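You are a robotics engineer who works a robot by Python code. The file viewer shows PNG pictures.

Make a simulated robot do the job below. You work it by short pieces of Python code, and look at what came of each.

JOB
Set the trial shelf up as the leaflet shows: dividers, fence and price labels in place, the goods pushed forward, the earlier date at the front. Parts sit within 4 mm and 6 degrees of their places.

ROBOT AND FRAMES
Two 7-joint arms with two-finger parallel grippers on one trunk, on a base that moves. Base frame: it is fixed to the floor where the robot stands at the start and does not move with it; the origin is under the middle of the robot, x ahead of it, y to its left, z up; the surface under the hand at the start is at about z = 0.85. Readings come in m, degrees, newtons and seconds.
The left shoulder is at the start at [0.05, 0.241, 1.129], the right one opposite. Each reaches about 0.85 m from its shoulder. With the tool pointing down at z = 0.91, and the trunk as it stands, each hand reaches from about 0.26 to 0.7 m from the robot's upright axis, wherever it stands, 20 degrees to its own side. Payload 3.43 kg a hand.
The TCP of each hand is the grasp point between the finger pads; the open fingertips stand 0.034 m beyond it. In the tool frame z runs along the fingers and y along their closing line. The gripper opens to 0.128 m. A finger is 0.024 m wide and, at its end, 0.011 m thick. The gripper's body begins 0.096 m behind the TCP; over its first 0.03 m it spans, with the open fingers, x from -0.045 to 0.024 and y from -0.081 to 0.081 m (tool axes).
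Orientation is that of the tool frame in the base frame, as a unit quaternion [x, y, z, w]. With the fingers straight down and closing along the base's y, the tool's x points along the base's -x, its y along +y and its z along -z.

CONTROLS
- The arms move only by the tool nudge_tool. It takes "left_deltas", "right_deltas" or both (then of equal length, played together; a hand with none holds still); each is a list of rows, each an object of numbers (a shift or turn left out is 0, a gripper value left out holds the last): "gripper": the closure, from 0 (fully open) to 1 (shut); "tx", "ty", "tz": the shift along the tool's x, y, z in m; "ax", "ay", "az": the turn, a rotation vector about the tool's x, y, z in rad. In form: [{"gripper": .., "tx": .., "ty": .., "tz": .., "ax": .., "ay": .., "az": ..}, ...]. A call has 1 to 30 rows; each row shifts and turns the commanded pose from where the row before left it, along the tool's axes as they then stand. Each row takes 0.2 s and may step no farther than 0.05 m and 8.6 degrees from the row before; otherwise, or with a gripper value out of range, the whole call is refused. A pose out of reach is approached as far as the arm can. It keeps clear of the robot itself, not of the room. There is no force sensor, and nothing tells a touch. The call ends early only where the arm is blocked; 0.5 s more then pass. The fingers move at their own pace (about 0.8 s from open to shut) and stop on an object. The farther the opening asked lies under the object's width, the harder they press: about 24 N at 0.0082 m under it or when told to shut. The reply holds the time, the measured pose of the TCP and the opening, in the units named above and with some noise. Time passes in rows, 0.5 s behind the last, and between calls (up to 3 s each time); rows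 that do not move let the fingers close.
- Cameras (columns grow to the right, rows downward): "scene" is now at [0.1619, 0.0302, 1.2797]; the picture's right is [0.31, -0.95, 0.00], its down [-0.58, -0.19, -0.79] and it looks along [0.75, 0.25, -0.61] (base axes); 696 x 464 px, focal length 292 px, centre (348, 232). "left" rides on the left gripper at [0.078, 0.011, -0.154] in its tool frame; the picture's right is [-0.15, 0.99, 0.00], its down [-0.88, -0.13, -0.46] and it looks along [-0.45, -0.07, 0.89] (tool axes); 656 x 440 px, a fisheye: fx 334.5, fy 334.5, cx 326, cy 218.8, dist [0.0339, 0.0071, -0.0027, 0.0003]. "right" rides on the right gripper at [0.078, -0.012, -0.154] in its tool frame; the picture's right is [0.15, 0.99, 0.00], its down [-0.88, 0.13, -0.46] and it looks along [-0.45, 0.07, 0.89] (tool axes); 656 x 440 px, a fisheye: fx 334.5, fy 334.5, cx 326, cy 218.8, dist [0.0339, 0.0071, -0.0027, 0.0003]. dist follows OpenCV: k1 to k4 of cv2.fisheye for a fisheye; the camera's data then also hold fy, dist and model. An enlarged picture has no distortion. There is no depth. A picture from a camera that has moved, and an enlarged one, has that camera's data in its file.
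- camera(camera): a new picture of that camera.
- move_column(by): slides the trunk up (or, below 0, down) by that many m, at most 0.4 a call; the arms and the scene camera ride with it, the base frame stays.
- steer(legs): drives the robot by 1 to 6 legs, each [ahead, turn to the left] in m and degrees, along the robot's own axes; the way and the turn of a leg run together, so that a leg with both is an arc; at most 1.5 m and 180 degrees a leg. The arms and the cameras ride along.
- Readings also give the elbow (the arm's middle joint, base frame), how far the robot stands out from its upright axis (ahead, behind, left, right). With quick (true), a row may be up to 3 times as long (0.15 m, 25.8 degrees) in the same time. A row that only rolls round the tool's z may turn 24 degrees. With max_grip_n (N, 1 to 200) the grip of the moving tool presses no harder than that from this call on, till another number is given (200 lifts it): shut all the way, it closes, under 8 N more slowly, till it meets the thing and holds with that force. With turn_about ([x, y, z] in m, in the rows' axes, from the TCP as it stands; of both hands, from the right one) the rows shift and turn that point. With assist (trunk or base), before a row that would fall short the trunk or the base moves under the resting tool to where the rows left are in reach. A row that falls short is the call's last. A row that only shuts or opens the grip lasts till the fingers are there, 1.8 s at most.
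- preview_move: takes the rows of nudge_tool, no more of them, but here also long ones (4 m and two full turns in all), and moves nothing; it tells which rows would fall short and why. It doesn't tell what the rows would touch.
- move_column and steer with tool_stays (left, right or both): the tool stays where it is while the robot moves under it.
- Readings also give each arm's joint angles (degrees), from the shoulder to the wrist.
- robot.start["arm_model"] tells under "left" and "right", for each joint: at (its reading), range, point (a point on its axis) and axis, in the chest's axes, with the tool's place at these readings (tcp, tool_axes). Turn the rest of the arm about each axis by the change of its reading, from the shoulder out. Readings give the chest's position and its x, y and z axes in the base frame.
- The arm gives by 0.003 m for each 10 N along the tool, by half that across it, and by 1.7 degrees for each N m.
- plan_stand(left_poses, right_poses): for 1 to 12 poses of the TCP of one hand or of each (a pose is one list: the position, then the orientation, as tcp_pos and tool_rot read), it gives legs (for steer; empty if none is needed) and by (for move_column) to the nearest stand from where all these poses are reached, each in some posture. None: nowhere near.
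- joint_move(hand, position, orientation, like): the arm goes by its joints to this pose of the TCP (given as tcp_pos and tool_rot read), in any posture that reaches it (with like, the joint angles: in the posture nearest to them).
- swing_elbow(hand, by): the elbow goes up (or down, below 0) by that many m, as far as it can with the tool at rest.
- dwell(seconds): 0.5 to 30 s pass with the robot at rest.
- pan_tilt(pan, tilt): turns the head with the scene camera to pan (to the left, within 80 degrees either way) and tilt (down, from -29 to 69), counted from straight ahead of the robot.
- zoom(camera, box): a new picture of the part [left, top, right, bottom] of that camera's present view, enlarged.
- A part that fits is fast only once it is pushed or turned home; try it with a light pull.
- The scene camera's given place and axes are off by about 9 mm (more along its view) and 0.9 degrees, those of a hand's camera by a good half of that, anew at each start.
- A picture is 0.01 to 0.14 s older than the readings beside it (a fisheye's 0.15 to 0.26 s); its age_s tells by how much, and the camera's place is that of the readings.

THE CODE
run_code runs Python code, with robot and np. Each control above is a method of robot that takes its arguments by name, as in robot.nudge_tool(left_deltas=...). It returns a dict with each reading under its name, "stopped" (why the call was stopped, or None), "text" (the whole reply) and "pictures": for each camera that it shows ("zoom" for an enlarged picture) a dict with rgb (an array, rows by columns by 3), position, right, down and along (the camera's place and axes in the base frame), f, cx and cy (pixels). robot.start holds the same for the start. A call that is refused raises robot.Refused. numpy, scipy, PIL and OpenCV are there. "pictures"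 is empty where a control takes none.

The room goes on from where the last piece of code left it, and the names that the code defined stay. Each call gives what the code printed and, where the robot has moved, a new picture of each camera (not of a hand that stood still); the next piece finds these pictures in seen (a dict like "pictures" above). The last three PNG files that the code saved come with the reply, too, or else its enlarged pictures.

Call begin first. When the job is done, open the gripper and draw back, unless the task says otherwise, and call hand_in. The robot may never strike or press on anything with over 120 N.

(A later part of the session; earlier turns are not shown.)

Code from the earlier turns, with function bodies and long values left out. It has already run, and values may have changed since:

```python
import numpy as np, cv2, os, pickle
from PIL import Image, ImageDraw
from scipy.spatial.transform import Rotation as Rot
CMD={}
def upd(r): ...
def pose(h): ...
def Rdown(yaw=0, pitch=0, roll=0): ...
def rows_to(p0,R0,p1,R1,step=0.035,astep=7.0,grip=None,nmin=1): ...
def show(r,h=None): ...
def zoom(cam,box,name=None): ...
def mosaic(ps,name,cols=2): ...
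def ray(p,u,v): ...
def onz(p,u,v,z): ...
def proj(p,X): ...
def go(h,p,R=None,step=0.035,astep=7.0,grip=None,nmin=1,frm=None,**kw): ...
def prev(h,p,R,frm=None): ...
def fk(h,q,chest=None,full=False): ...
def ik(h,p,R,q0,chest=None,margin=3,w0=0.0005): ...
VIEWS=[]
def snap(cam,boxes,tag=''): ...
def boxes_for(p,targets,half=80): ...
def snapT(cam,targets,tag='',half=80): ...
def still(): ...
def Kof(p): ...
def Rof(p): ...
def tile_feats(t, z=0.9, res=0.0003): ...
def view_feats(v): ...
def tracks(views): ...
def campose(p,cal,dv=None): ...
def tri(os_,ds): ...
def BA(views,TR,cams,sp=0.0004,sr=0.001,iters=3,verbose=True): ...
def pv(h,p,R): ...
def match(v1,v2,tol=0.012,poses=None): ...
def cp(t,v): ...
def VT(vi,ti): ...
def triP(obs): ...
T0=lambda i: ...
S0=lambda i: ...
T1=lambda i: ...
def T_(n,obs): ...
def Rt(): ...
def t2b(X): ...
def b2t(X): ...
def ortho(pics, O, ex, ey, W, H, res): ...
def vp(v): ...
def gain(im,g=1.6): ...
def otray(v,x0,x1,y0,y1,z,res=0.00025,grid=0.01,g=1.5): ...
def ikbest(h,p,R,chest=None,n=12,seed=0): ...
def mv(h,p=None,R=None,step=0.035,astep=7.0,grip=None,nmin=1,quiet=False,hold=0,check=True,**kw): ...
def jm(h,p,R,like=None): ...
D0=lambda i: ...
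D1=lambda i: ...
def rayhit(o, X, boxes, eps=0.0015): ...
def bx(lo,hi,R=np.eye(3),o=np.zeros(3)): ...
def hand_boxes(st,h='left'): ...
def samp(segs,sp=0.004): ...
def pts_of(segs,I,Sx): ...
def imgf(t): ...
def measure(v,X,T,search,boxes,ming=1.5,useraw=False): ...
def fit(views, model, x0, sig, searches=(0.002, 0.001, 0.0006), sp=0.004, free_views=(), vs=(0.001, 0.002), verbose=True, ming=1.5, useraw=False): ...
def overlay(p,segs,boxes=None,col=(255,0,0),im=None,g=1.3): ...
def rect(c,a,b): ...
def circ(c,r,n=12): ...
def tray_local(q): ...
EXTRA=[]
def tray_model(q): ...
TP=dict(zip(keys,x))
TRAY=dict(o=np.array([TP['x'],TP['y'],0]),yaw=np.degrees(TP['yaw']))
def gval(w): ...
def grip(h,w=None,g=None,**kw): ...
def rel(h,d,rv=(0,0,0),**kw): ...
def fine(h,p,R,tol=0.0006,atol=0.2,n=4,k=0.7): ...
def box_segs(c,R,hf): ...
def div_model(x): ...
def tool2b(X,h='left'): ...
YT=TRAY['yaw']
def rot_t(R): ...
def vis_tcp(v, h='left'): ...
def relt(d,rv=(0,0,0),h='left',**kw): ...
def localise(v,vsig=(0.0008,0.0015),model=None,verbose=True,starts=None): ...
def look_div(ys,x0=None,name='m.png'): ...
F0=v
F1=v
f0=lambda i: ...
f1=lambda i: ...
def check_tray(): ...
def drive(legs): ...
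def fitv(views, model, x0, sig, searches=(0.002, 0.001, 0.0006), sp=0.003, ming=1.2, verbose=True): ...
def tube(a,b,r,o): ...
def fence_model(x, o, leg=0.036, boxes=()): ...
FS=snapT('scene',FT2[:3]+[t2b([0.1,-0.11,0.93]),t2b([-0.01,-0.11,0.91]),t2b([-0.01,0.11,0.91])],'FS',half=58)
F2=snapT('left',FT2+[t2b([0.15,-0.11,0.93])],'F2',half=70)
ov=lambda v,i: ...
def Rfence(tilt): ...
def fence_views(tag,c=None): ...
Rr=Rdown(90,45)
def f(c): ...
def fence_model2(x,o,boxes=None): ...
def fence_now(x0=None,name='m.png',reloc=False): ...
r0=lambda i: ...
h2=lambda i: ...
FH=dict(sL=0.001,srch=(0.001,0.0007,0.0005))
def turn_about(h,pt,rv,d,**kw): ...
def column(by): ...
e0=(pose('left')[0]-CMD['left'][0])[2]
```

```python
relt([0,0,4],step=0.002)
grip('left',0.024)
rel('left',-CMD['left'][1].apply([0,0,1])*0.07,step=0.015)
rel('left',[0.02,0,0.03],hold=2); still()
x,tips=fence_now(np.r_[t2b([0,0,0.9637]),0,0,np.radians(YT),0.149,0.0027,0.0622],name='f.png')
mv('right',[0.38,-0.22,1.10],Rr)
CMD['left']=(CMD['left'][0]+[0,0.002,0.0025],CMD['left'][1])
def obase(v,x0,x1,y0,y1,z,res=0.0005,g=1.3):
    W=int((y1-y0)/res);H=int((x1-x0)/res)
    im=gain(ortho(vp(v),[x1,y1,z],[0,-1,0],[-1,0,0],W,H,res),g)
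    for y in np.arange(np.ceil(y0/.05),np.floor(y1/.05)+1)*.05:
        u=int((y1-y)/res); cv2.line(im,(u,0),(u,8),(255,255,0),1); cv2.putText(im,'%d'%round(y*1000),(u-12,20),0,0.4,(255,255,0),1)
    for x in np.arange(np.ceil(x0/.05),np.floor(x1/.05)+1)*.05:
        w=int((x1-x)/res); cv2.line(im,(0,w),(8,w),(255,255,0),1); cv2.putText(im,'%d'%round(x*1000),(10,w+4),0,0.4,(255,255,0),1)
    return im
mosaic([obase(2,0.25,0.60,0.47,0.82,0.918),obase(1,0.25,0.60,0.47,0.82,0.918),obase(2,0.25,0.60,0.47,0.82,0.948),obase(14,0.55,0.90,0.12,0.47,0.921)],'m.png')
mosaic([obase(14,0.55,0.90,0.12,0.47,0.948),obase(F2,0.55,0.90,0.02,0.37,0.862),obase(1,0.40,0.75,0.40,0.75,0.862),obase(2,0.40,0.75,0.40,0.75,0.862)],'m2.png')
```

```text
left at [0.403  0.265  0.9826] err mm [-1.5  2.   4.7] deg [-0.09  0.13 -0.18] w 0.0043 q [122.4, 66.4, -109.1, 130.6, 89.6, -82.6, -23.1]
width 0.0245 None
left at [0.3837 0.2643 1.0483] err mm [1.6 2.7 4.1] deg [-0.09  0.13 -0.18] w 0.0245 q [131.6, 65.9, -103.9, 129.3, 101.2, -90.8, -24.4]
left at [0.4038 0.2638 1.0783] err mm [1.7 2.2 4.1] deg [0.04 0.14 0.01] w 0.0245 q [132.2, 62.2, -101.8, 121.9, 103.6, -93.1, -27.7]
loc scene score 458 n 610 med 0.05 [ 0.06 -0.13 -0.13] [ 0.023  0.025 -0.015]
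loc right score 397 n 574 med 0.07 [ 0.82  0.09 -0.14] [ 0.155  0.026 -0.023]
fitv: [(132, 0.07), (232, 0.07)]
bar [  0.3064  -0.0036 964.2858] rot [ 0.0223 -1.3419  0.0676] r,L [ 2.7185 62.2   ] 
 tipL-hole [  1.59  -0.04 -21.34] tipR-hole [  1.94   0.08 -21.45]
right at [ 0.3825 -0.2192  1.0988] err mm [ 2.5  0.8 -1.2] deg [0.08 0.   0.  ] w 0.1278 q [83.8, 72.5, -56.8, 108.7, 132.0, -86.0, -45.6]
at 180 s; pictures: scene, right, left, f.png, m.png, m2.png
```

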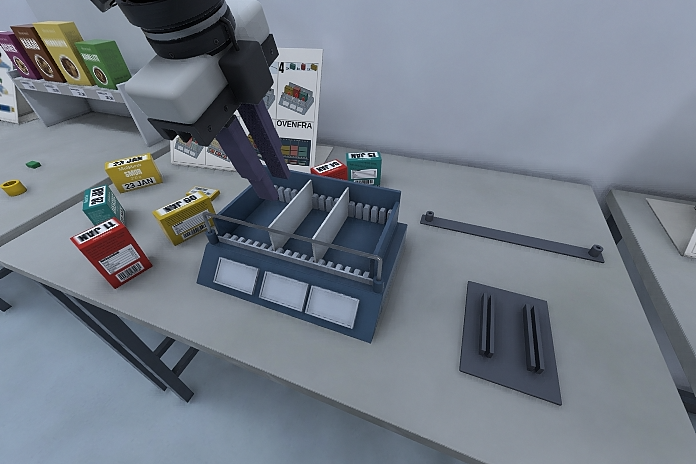

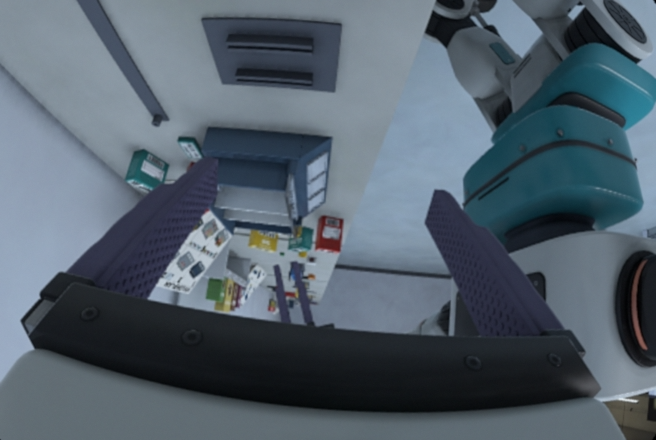

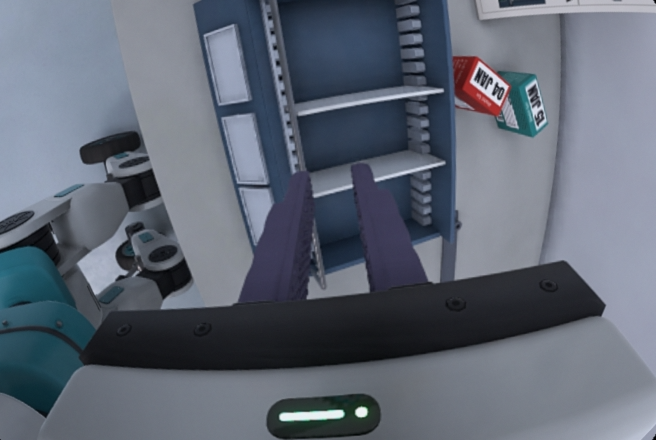

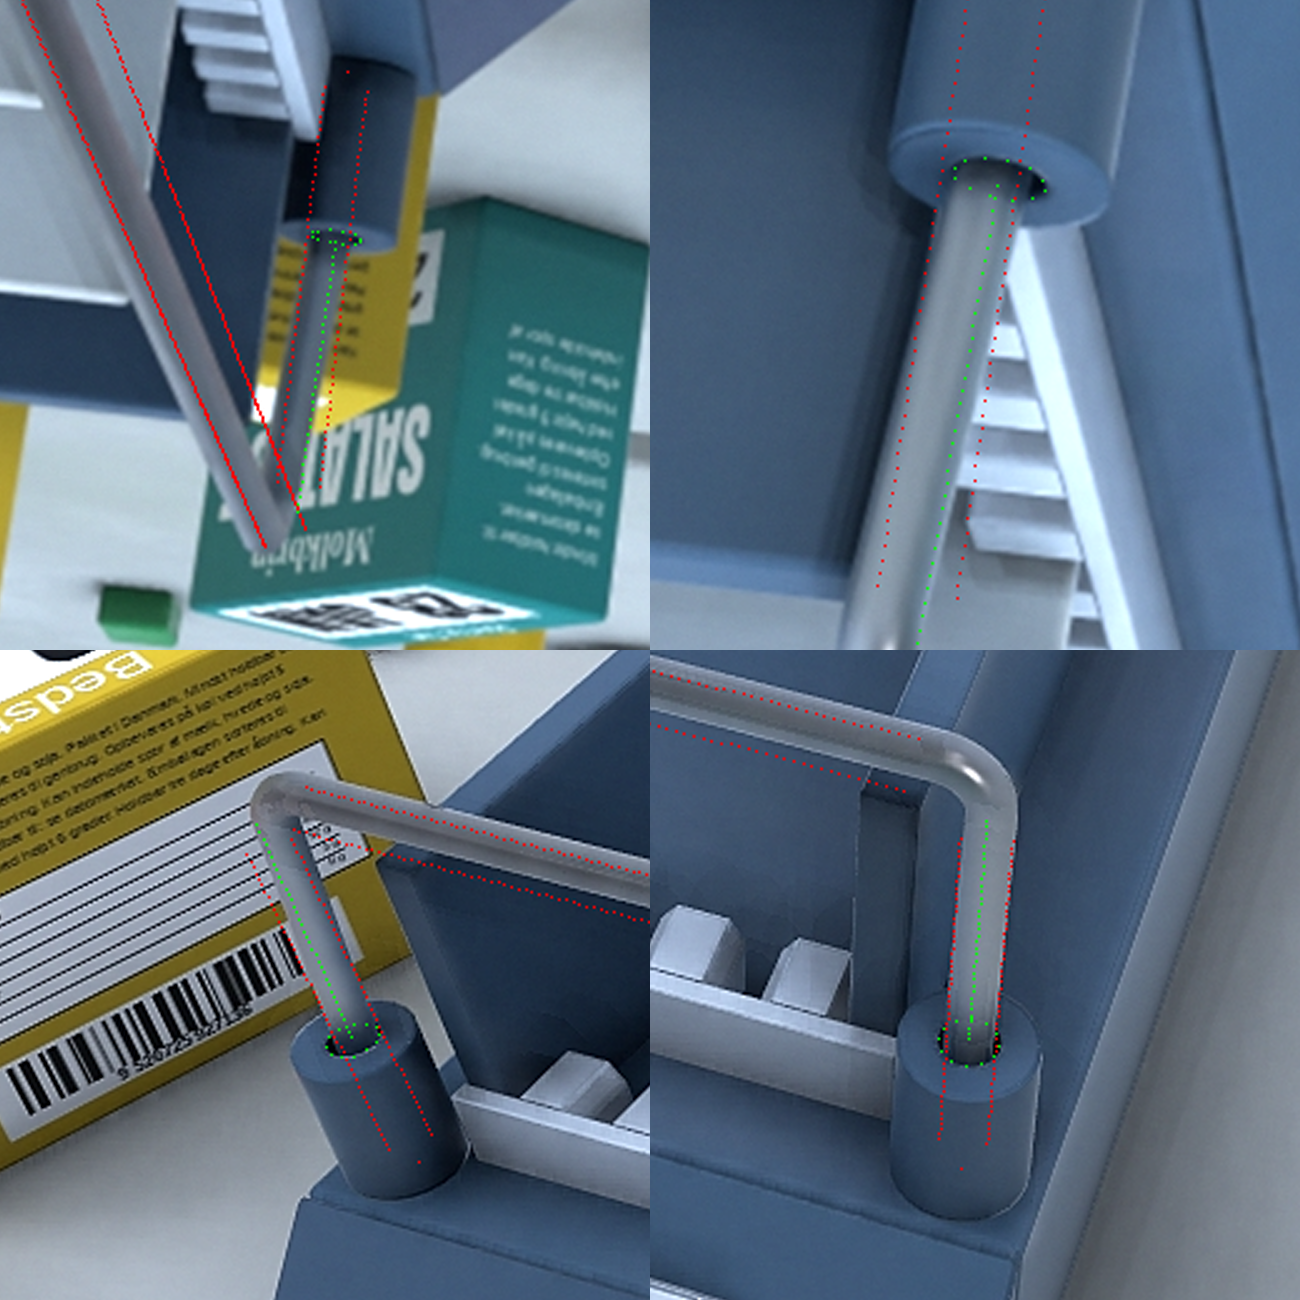

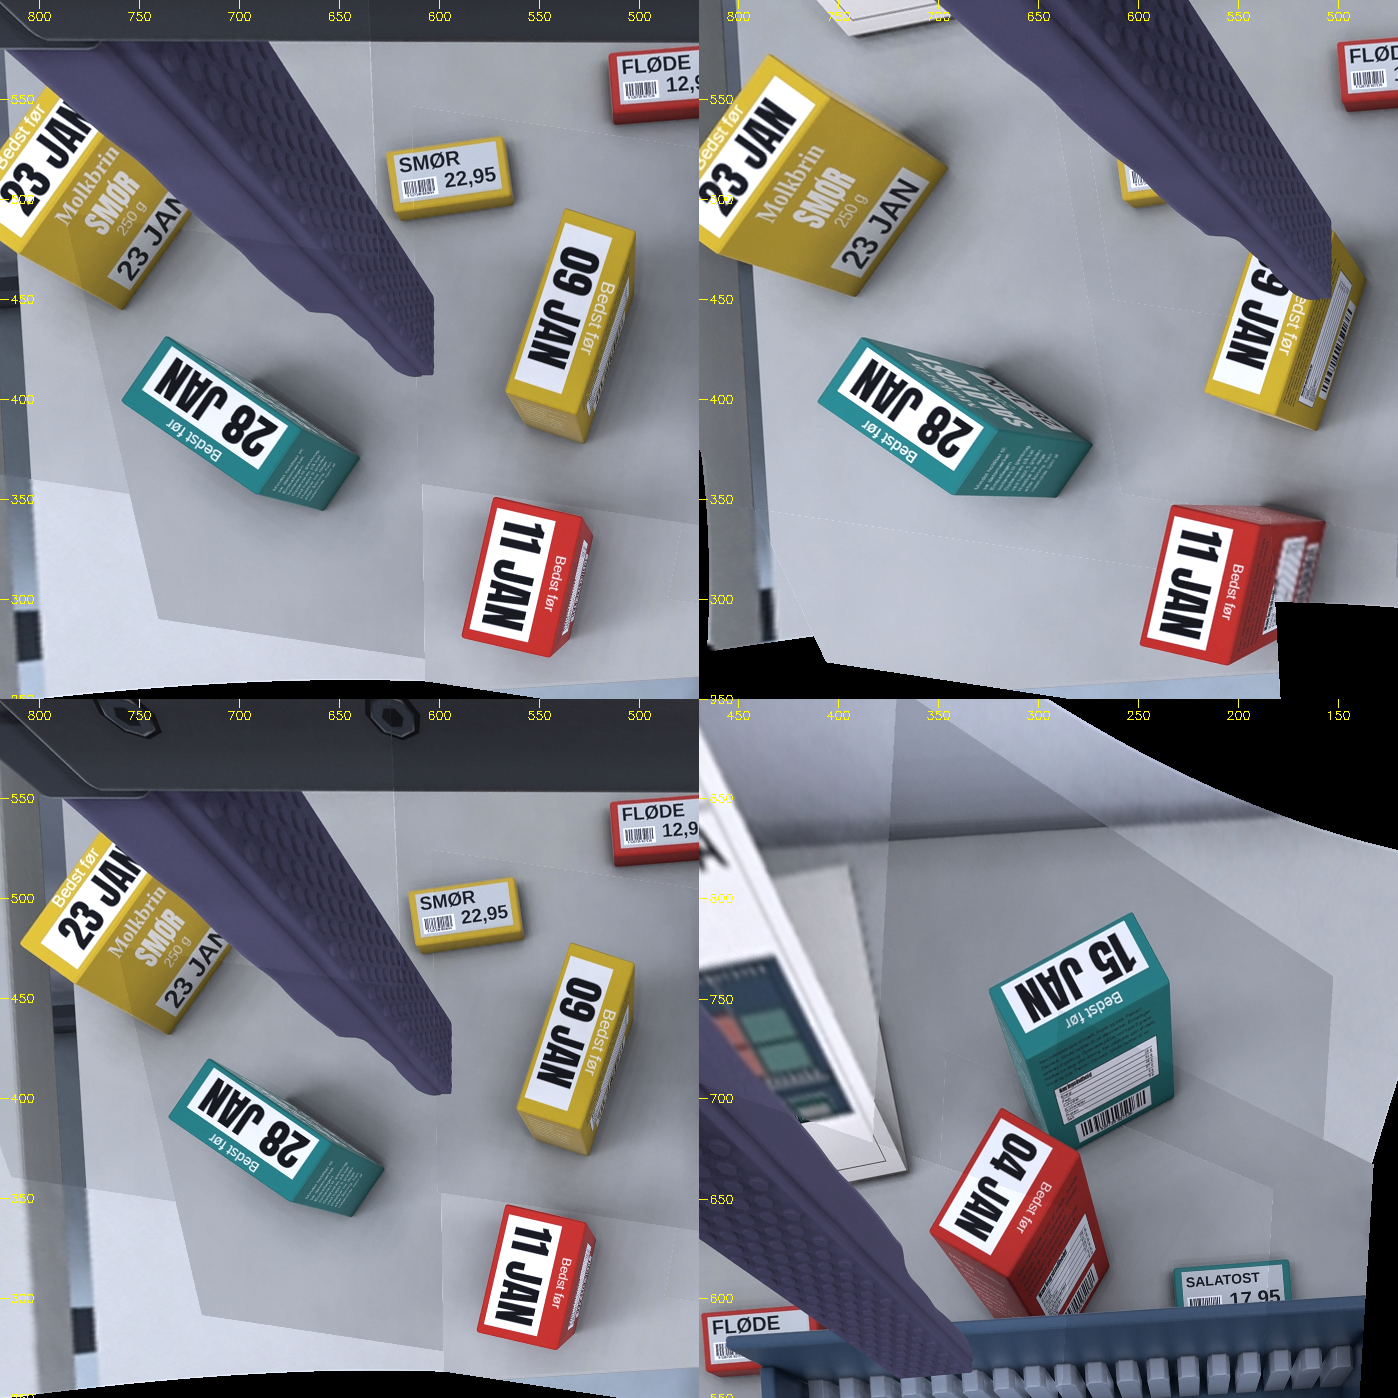

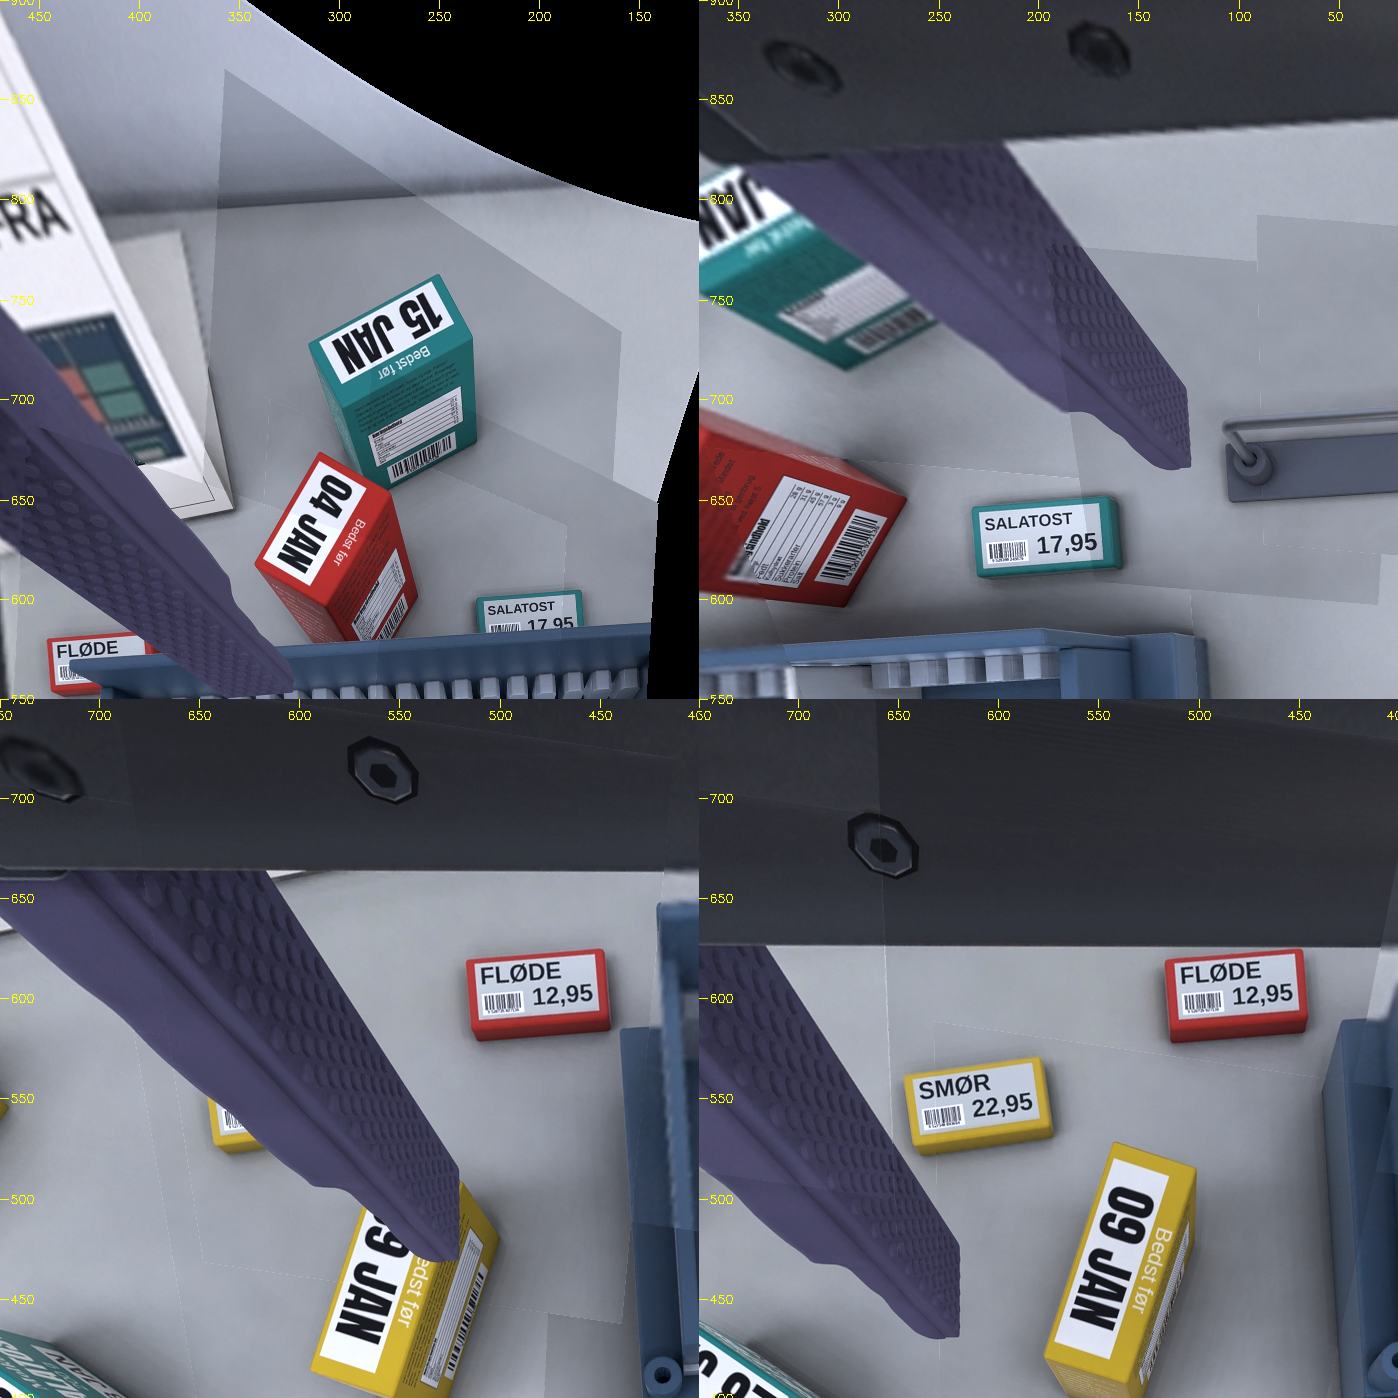

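```python
ZT=0.8515
G0=dict(y09=(.444,.5345,-107.2,.037,.0966,.0665),y23=(.523,.798,53.7,.037,.0966,.0665),g28=(.392,.712,145.7,.038,.081,.0695),g15=(.757,.280,-151.4,.038,.081,.0695),
        r11=(.311,.554,-102.5,.0415,.065,.0965),r04=(.636,.3085,-119.4,.0415,.065,.0965),Lg=(.6325,.198,4.5,.034,.068,.011),Lr=(.605,.4815,4.5,.034,.068,.011),Ly=(.549,.6115,7.5,.034,.068,.011))
def gbox(x,z0=ZT):
    R=Rot.from_euler('z',x[2],degrees=True).as_matrix(); return np.array([x[0],x[1],z0+x[5]/2]),R,np.array(x[3:6])/2
def gmodel(x,others=()):
    c,R,hf=gbox(x); return box_segs(c,R,hf),[(c,R,hf-0.0002)]+list(others)
G={}
allv=[VIEWS[i] for i in range(16)]+[F0,F1,F2]
tb=tray_model(TP)[1][:6]
for k,x0 in G0.items():
    oth=[gbox(v) for kk,v in G0.items() if kk!=k]+tb
    G[k]=fit(allv,lambda x:gmodel(x,oth),x0,[.003,.003,2,.002,.002,.002],searches=(0.003,0.002,0.001,0.0007),verbose=False)
    print(k,G[k][:3],G[k][3:]*1000)
ims=[]
for vi,ti in((2,0),(2,1),(2,3),(2,4),(14,-1),(1,3)):
    q=VT(vi,ti);im=None
    for k in G:
        s,b=gmodel(G[k]); im=overlay(q,s,b,col=(255,0,255),im=im)
    ims.append(im)
mosaic(ims,'m.png')
```

```text
y09 [   0.4437    0.5337 -107.9873] [35.2572 96.6683 66.8935]
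y23 [ 0.5233  0.7978 54.4029] [37.9264 96.4517 66.5387]
g28 [  0.3914   0.7115 145.7224] [39.4193 81.1139 70.9863]
g15 [   0.7544    0.2796 -151.6218] [38.0749 81.749  70.6311]
r11 [   0.3109    0.5543 -102.9123] [41.3716 65.5157 96.835 ]
r04 [   0.6344    0.3082 -120.4701] [40.3731 65.2732 97.0048]
Lg [0.6331 0.1992 4.4378] [31.8699 69.4496 10.6844]
Lr [0.605  0.4812 4.6024] [35.1091 69.3274  9.9403]
Ly [0.5479 0.611  8.0563] [32.8935 69.531  10.1048]
at 180 s; pictures: m.png
```

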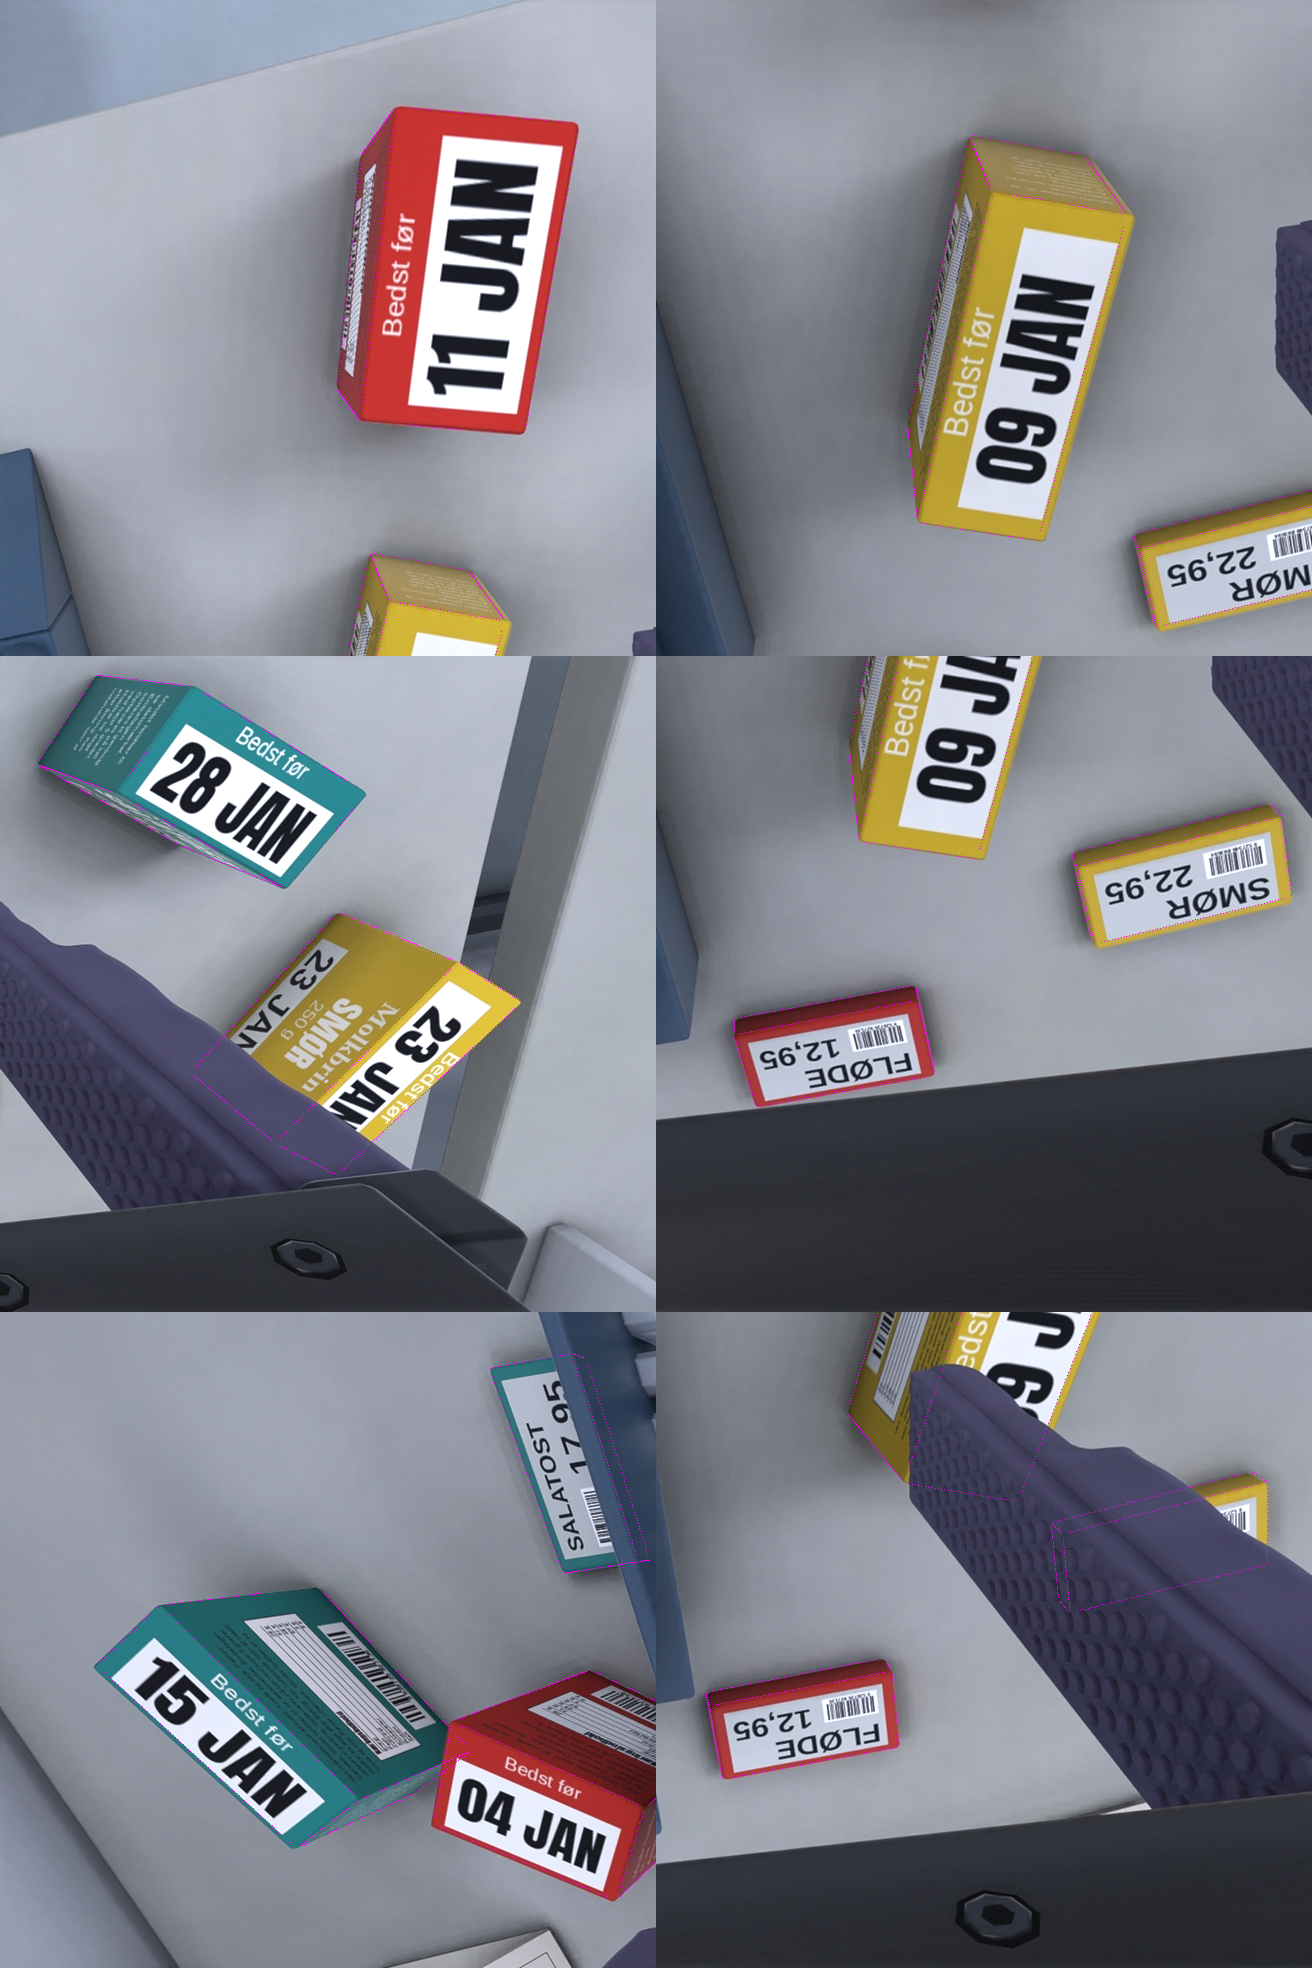

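```python
SZ=dict(y=(.037,.0967,.0665),g=(.0385,.0815,.0705),r=(.041,.0654,.097),L=(.035,.0695,.0102))
for k in G: G[k][3:]=SZ[k[0]]
sraw=cp(VIEWS[12]['raw'],VIEWS[12]); 
# leaflet corners from the two scene stands
scA=cp(FS['raw'],FS)
T_('lf_tr',[(sraw,282,86),(scA,200,83)]); T_('lf_br',[(sraw,279,208),(scA,213,233)])
print(onz(sraw,127,205,ZT),onz(sraw,280,208,ZT),onz(scA,22,234,ZT))
bl=onz(sraw,127,205,ZT); 
for vi in (0,2): 
    q=cp(VIEWS[vi]['raw'],VIEWS[vi])
print(onz(cp(VIEWS[0]['raw'],VIEWS[0]),440,222,ZT),onz(cp(VIEWS[0]['raw'],VIEWS[0]),638,156,ZT))
```

```text
lf_tr [0.8357 0.4124 1.1209] [1.47 1.47]
lf_br [0.6192 0.3327 0.9296] [5.56 5.56]
[0.6277 0.8165 0.8515] [0.7317 0.4096 0.8515] [0.6323 0.8207 0.8515]
[0.7083 0.4014 0.8515] [0.6283 0.8173 0.8515]
at 180 s; pictures: none, as the robot has not moved
```

```python
def sdist(X,b):
    c,R,hf=b; q=np.abs((X-c)@R)-hf
    return np.linalg.norm(np.maximum(q,0),axis=1)+np.minimum(q.max(1),0)
def surf(b,sp=0.004):
    c,R,hf=b; g=[np.linspace(-h,h,max(2,int(2*h/sp)+1)) for h in hf]; out=[]
    for ax in range(3):
        for s in(-1,1):
            gg=list(g);gg[ax]=np.array([s*hf[ax]]); out.append(np.stack(np.meshgrid(*gg),-1).reshape(-1,3))
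    return np.vstack(out)@R.T+c
def hand_parts(p,R,w):
    R=R.as_matrix();w=w/2;d={}
    for s in(1,-1):
        d['tip%+d'%s]=bx([-.012,s*w,-.005],[.012,s*(w+.0135),.034],R,p); d['fing%+d'%s]=bx([-.014,s*w,-.096],[.014,s*(w+.022),-.005],R,p)
    d['body']=bx([-.047,-.087,-.16],[.027,.087,-.096],R,p); d['cam']=bx([.03,-.02,-.19],[.115,.045,-.135],R,p); d['wrist']=bx([-.075,-.055,-.29],[.055,.055,-.16],R,p)
    return d
def obstacles(skip=()):
    Rm=Rt().as_matrix();o=TRAY['o'];T=lambda lo,hi:bx(lo,hi,Rm,o)
    d=dict(wallL=T([.006,.1337,.9],[.154,.14,.9515]),wallR=T([.006,-.14,.9],[.154,-.1337,.9515]),back=T([.154,-.14,.9],[.1585,.14,.972]),plat=T([-.01,-.1586,.85],[.1585,.1586,.9015]),
           ft=T([.003,-.139,.9],[.016,.139,.9135]),bt=T([.144,-.134,.9],[.154,.134,.9315]),d1=T([.007,.028,.9],[.153,.032,.9615]),d2=T([.007,-.047,.9],[.153,-.043,.9615]),
           bar=T([-.004,-.152,.961],[.006,.152,.967]),sL=T([-.008,.141,.9],[.008,.157,.964]),sR=T([-.008,-.157,.9],[.008,-.141,.964]),table=bx([0,-1,.8],[1,1,ZT]))
    Rl=(Rot.from_euler('z',11.4,degrees=True)*Rot.from_euler('y',12,degrees=True)).as_matrix()
    d['leaflet']=bx([-.003,-.005,0],[.05,.43,.29],Rl,np.array([.712,.402,ZT]))
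    for k in G:
        if k not in skip: d[k]=gbox(G[k],GZ.get(k,ZT))
    return d
GZ={}
def clear(p,R,w,skip=(),held=None,n=4):
    parts=hand_parts(np.array(p),R,w); ob=obstacles(skip); out=[]
    if held is not None: parts['held']=held
    for a,pb in parts.items():
        X=surf(pb)
        for k,b in ob.items(): out.append((float(sdist(X,b).min())*1000,a,k))
    return [(round(d,1),a,k) for d,a,k in sorted(out)[:n]]
def top(k): return np.array([G[k][0],G[k][1],GZ.get(k,ZT)+G[k][5]])
PICK=dict(r04=(G['r04'][2],0.082),g15=(G['g15'][2]+90,0.06),y09=(G['y09'][2]+90,0.06))
ch=(np.array([0.11,0,1.13]),np.eye(3))
for k,(yw,w) in PICK.items():
    p=top(k)+[0,0,0.004]; print(k,clear(p,Rdown(yw),w,skip=[k]))
    for dz in(0,0.12): print('   ',ik('left',p+[0,0,dz],Rdown(yw),np.array([115,45,-105,80,105,-90,yw+35]),chest=ch))
```

```text
r04 [(7.6, 'fing-1', 'back'), (15.7, 'tip-1', 'back'), (20.2, 'tip-1', 'bt'), (21.7, 'fing-1', 'd1')]
    (array([ 109.1871,   47.4546, -108.6151,   83.2208,  103.2652,  -87.4103,  -87.1278]), np.float64(3.762561855019749e-05), np.float64(6.399378484329726e-06))
    (array([ 119.2002,   43.0478, -104.4756,   73.9938,  108.6836, -101.4564,  -90.3623]), np.float64(9.849681879539955e-05), np.float64(2.044212303641178e-05))
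g15 [(13.8, 'cam', 'leaflet'), (40.5, 'tip+1', 'table'), (40.5, 'tip-1', 'table'), (46.4, 'fing-1', 'r04')]
    (array([  97.4422,   19.2435, -105.8673,   32.8228,  105.0585,  -88.7498,  -49.2048]), np.float64(0.0015561243814682232), np.float64(0.000233679989024233))
    (array([ 105.312 ,    7.1494, -104.8157,    7.532 ,  104.7154, -103.0903,  -61.5063]), np.float64(2.1280191198105816), np.float64(0.31016364992210144))
y09 [(36.5, 'tip+1', 'table'), (36.5, 'tip-1', 'table'), (56.7, 'fing-1', 'plat'), (59.3, 'tip-1', 'plat')]
    (array([ 111.5901,   96.6974, -104.3547,  103.6824,   89.2776,  -97.482 ,  -10.7536]), np.float64(0.00038704887146911483), np.float64(5.9579893532353095e-05))
    (array([ 166.254 ,   85.5053, -144.    ,   94.4184,   96.5942, -112.    ,  -10.3704]), np.float64(17.88545076414141), np.float64(0.30212008234358834))
at 180 s; pictures: none, as the robot has not moved
```

```python
def yawof(R): 
    v=R.apply([-1,0,0]); return np.degrees(np.arctan2(v[1],v[0]))
def mvyaw(p,yaw0,yaw1,**kw):
    # straight-down hand, turning by the signed amount yaw1-yaw0 (may exceed 180)
    n=int(np.ceil(abs(yaw1-yaw0)/120+1e-9)) or 1; p0=CMD['left'][0]
    for i in range(1,n+1): r=mv('left',p0+(np.array(p)-p0)*i/n,Rdown(yaw0+(yaw1-yaw0)*i/n),**kw)
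    return r
def hover(k,yw,w,dz=0.07,depth=0.004,zc=None):
    p=top(k)+[0,0,depth]
    mv('left',np.r_[p[:2],zc or p[2]+dz],Rdown(yw),grip=gval(w),hold=2)
    still()
    v=snapT('left',[top(k)],'hv',half=90)
    if v['tiles']:
        x=fit([v],lambda x:gmodel(np.r_[x,G[k][3:]]),G[k][:3],[.002,.002,2],searches=(0.003,0.002,0.001,0.0007))
        print('seen offset',(x-G[k][:3])*[1000,1000,1])
        s,b=gmodel(np.r_[x,G[k][3:]]); Image.fromarray(overlay(cp(v['tiles'][0],v),s,b,col=(255,0,255))).save('m.png')
    return p
mv('left',[0.43,0.40,1.07],Rdown(-50))
p=hover('y09',G['y09'][2]+90,0.06)
mv('left',p,step=0.018,hold=1)
```

```text
left at [0.4319 0.4    1.0732] err mm [1.9 0.  3.2] deg [-0.47  0.35 -0.05] w 0.0245 q [129.0, 64.9, -108.6, 91.9, 107.4, -106.6, -23.0]
left at [0.4443 0.5336 0.9941] err mm [ 0.6 -0.1  2.1] deg [ 0.15  0.21 -0.32] w 0.0605 q [120.8, 72.3, -112.9, 76.6, 97.2, -98.8, -15.1]
fit: [(68, 0.05)]
seen offset [ 0.5214  0.3774 -0.0052]
left at [0.4444 0.535  0.9224] err mm [0.7 1.3 0.4] deg [ 0.05  0.34 -0.2 ] w 0.0605 q [110.9, 74.8, -111.4, 79.9, 95.4, -90.1, -14.1]
at 184 s; pictures: scene, left, m.png
```

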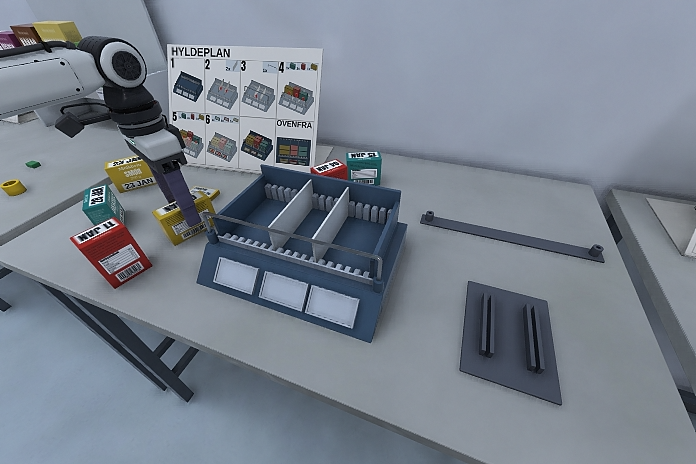

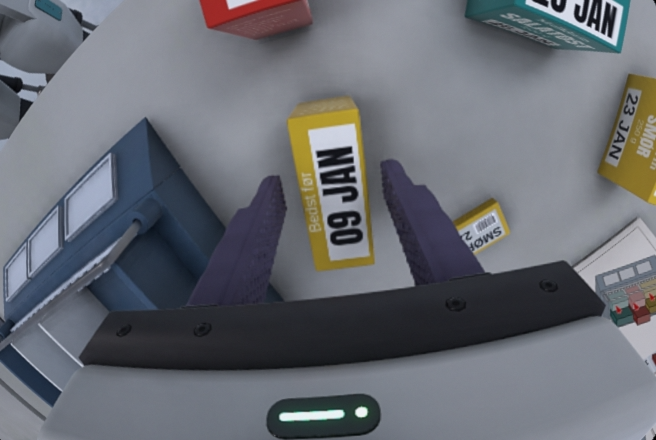

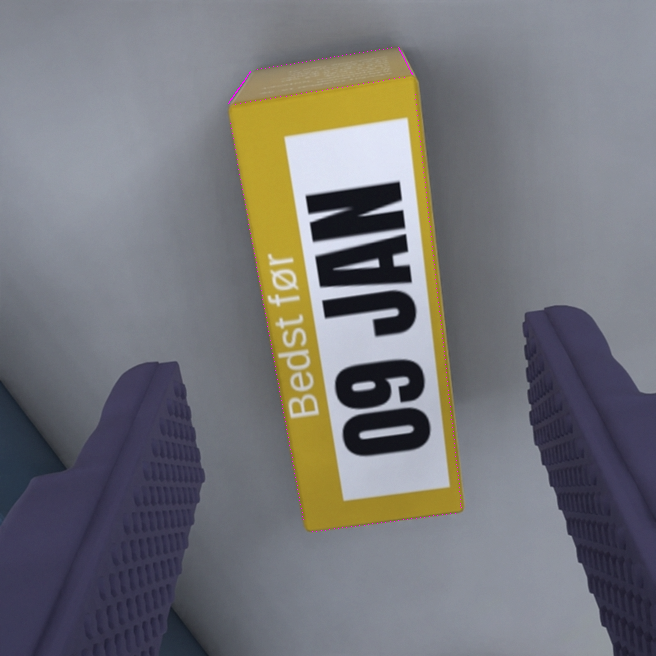

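```python
HELD={}
def take(k,force=12):
    grip('left',g=1.0,max_grip_n=force)
    p,R=CMD['left']; c,Rb,hf=gbox(G[k],GZ.get(k,ZT))
    HELD.update(k=k,c=R.inv().apply(c-p),R=R.inv()*Rot.from_matrix(Rb))
def placed_boxes(skip): return [gbox(G[k],GZ[k]) for k in GZ if k!=skip and k[0]!='L']
def bmodel(x,sz,others):
    R=Rot.from_euler('xyz',x[3:6]).as_matrix();hf=np.array(sz)/2;c=np.array(x[:3])
    return box_segs(c,R,hf),[(c,R,hf-0.0002)]+others
def look_box(k,x0=None,name='m.png',srch=(0.003,0.002,0.001,0.0006)):
    sz=G[k][3:]
    if x0 is None:
        p,R=CMD['left']; x0=np.r_[p+R.apply(HELD['c']),(R*HELD['R']).as_euler('xyz')]
    c=x0[:3]; ct=b2t(c); tp=c+[0,0,sz[2]/2]
    v=snapT('left',[tp,t2b([-0.03,ct[1],0.89]),t2b([0.15,ct[1],0.93]),t2b([0.0,ct[1]-0.08,0.91]),t2b([0.0,ct[1]+0.08,0.91])],'b',half=85)
    vs=snapT('scene',[c,t2b([-0.02,-0.09,0.9]),t2b([-0.02,0.09,0.9])],'bs',half=58)
    oth=placed_boxes(k); n=len(EXTRA); EXTRA.extend(oth+[bmodel(x0,sz,[])[1][0]])
    localise(v);localise(vs,starts=[(0,0,0),(1,0,0),(-1,0,0)]); del EXTRA[n:]
    ob=tray_model(TP)[1]+oth
    x=fit([v,vs],lambda x:bmodel(x,sz,ob),x0,[.002]*3+[.008,.008,.015],searches=srch,sp=0.002)
    Rb=Rot.from_euler('xyz',x[3:6]); ct=b2t(x[:3])
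    print(k,'centre',ct*1000,'rot',rot_t(Rb),'front x %.1f bottom z %.1f'%((ct[0]-sz[0]/2)*1000,(ct[2]-sz[2]/2)*1000))
    s,b=bmodel(x,sz,ob)
    mosaic([overlay(cp(w['tiles'][0],w),s,b,col=(255,0,255)) for w in(v,vs) if w['tiles']],name)
    return x
take('y09')
mv('left',CMD['left'][0]+[0,0,0.02],step=0.007)
mv('left',np.r_[CMD['left'][0][:2]+[0,-0.02],1.058],step=0.025)
mvyaw(t2b([0.0485,0.0827,1.058]),G['y09'][2]+90,YT+90,step=0.025)
mv('left',t2b([0.0485,0.0827,1.045]),hold=3); still()
x=look_box('y09')
```

```text
width 0.0383 None
left at [0.4453 0.534  0.9431] err mm [1.6 0.3 1.1] deg [-0.08  0.24 -0.2 ] w 0.0383 q [112.3, 74.4, -109.7, 79.1, 95.4, -93.2, -14.4]
left at [0.4434 0.5145 1.0592] err mm [-0.3  0.8  1.2] deg [ 0.04  0.23 -0.2 ] w 0.0383 q [124.0, 68.7, -105.7, 74.9, 97.5, -109.0, -12.3]
left at [0.455  0.354  1.0613] err mm [1.5 0.1 3.3] deg [-0.   -0.    0.08] w 0.0383 q [124.3, 58.7, -106.9, 92.3, 107.9, -102.0, 126.6]
left at [0.453  0.3542 1.0475] err mm [-0.5  0.3  2.5] deg [-0.   -0.   -0.16] w 0.0383 q [123.6, 59.5, -107.1, 93.3, 107.4, -101.1, 126.6]
loc left score 292 n 408 med 0.06 [-0.99 -0.6  -0.18] [0.05  0.001 0.011]
loc scene score 559 n 759 med 0.05 [-0.15 -0.22 -0.33] [ 0.037 -0.017 -0.003]
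fit: [(68, 0.06), (204, 0.15)]
y09 centre [  48.3195   83.2433 1008.8927] rot [0.1275 0.0433 0.0093] front x 29.8 bottom z 975.6
at 194 s; pictures: scene, left, m.png
```

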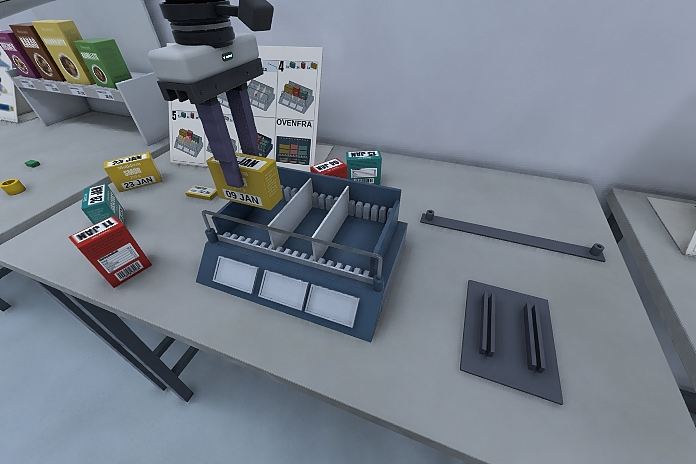

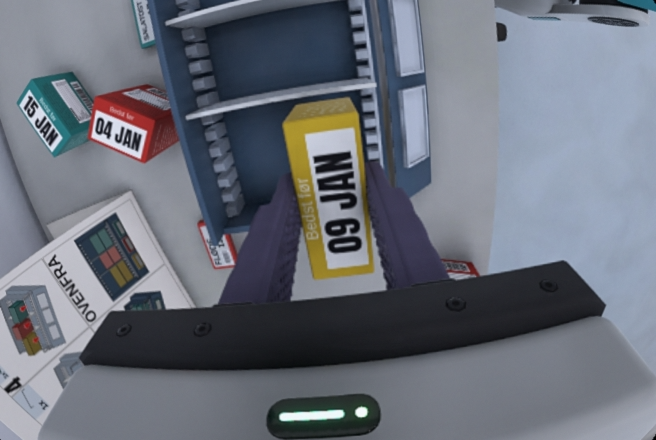

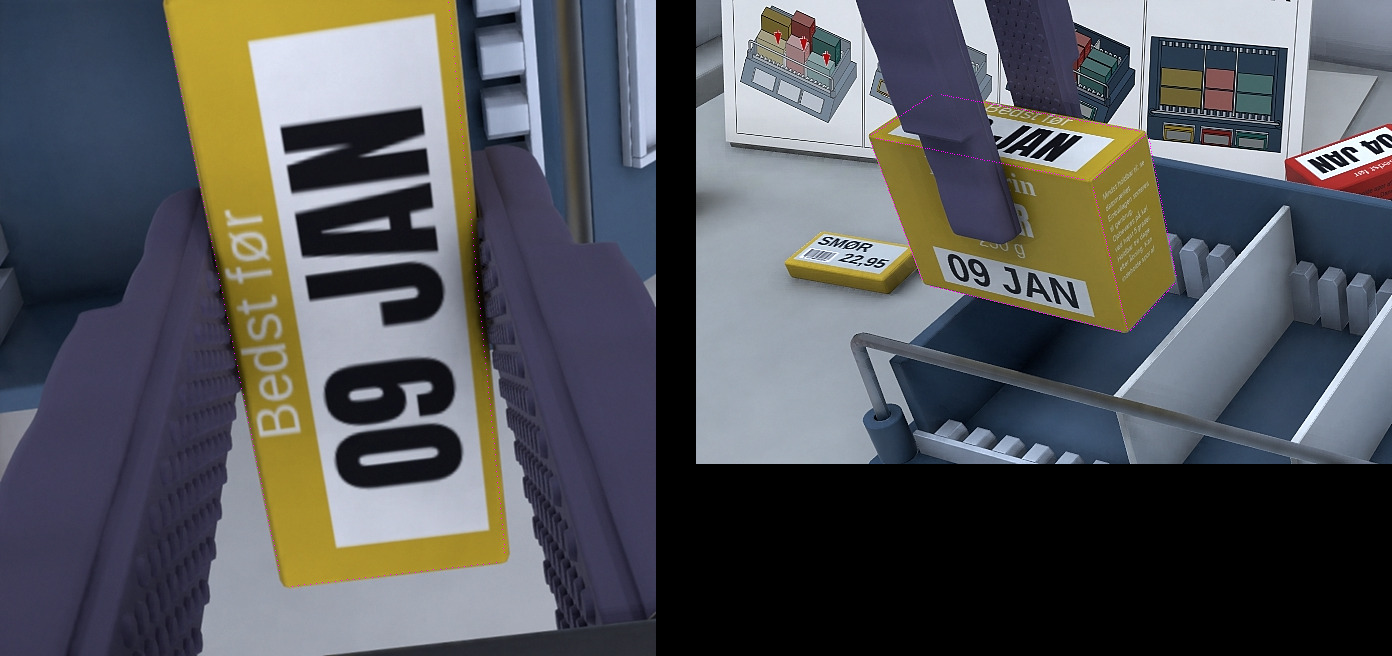

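```python
def lower(total,first=(),stepmm=12):
    # down by total mm, watching the lag of the reading
    e0=(pose('left')[0]-CMD['left'][0])[2]; done=0
    while done<total-1e-6:
        d=min(stepmm,total-done); relt([0,0,-d],step=0.006,quiet=True,check=False); done+=d
        e=((pose('left')[0]-CMD['left'][0])[2]-e0)*1000; print('down %.0f lag %.1f;'%(done,e),end=' ')
        if e>4.5: print('BLOCKED'); return False
    print(); return True
relt([0,-0.5,0],quiet=True)
ok=lower(974.0+1.6-901.5+0.5)
still(); x=look_box('y09')
```

```text
down 12 lag -1.1; down 24 lag -0.6; down 36 lag -0.3; down 48 lag -1.0; down 60 lag 0.0; down 72 lag -0.4; down 75 lag 1.8; 
loc left score 226 n 348 med 0.08 [0.13 0.71 0.39] [ 0.055  0.127 -0.044]
loc scene score 556 n 771 med 0.06 [-0.09 -0.19 -0.33] [ 0.036 -0.004 -0.006]
fit: [(48, 0.07), (143, 0.05)]
y09 centre [ 48.0135  81.6456 936.4895] rot [0.0149 0.3649 0.0209] front x 29.5 bottom z 903.2
at 200 s; pictures: scene, left, m.png
```

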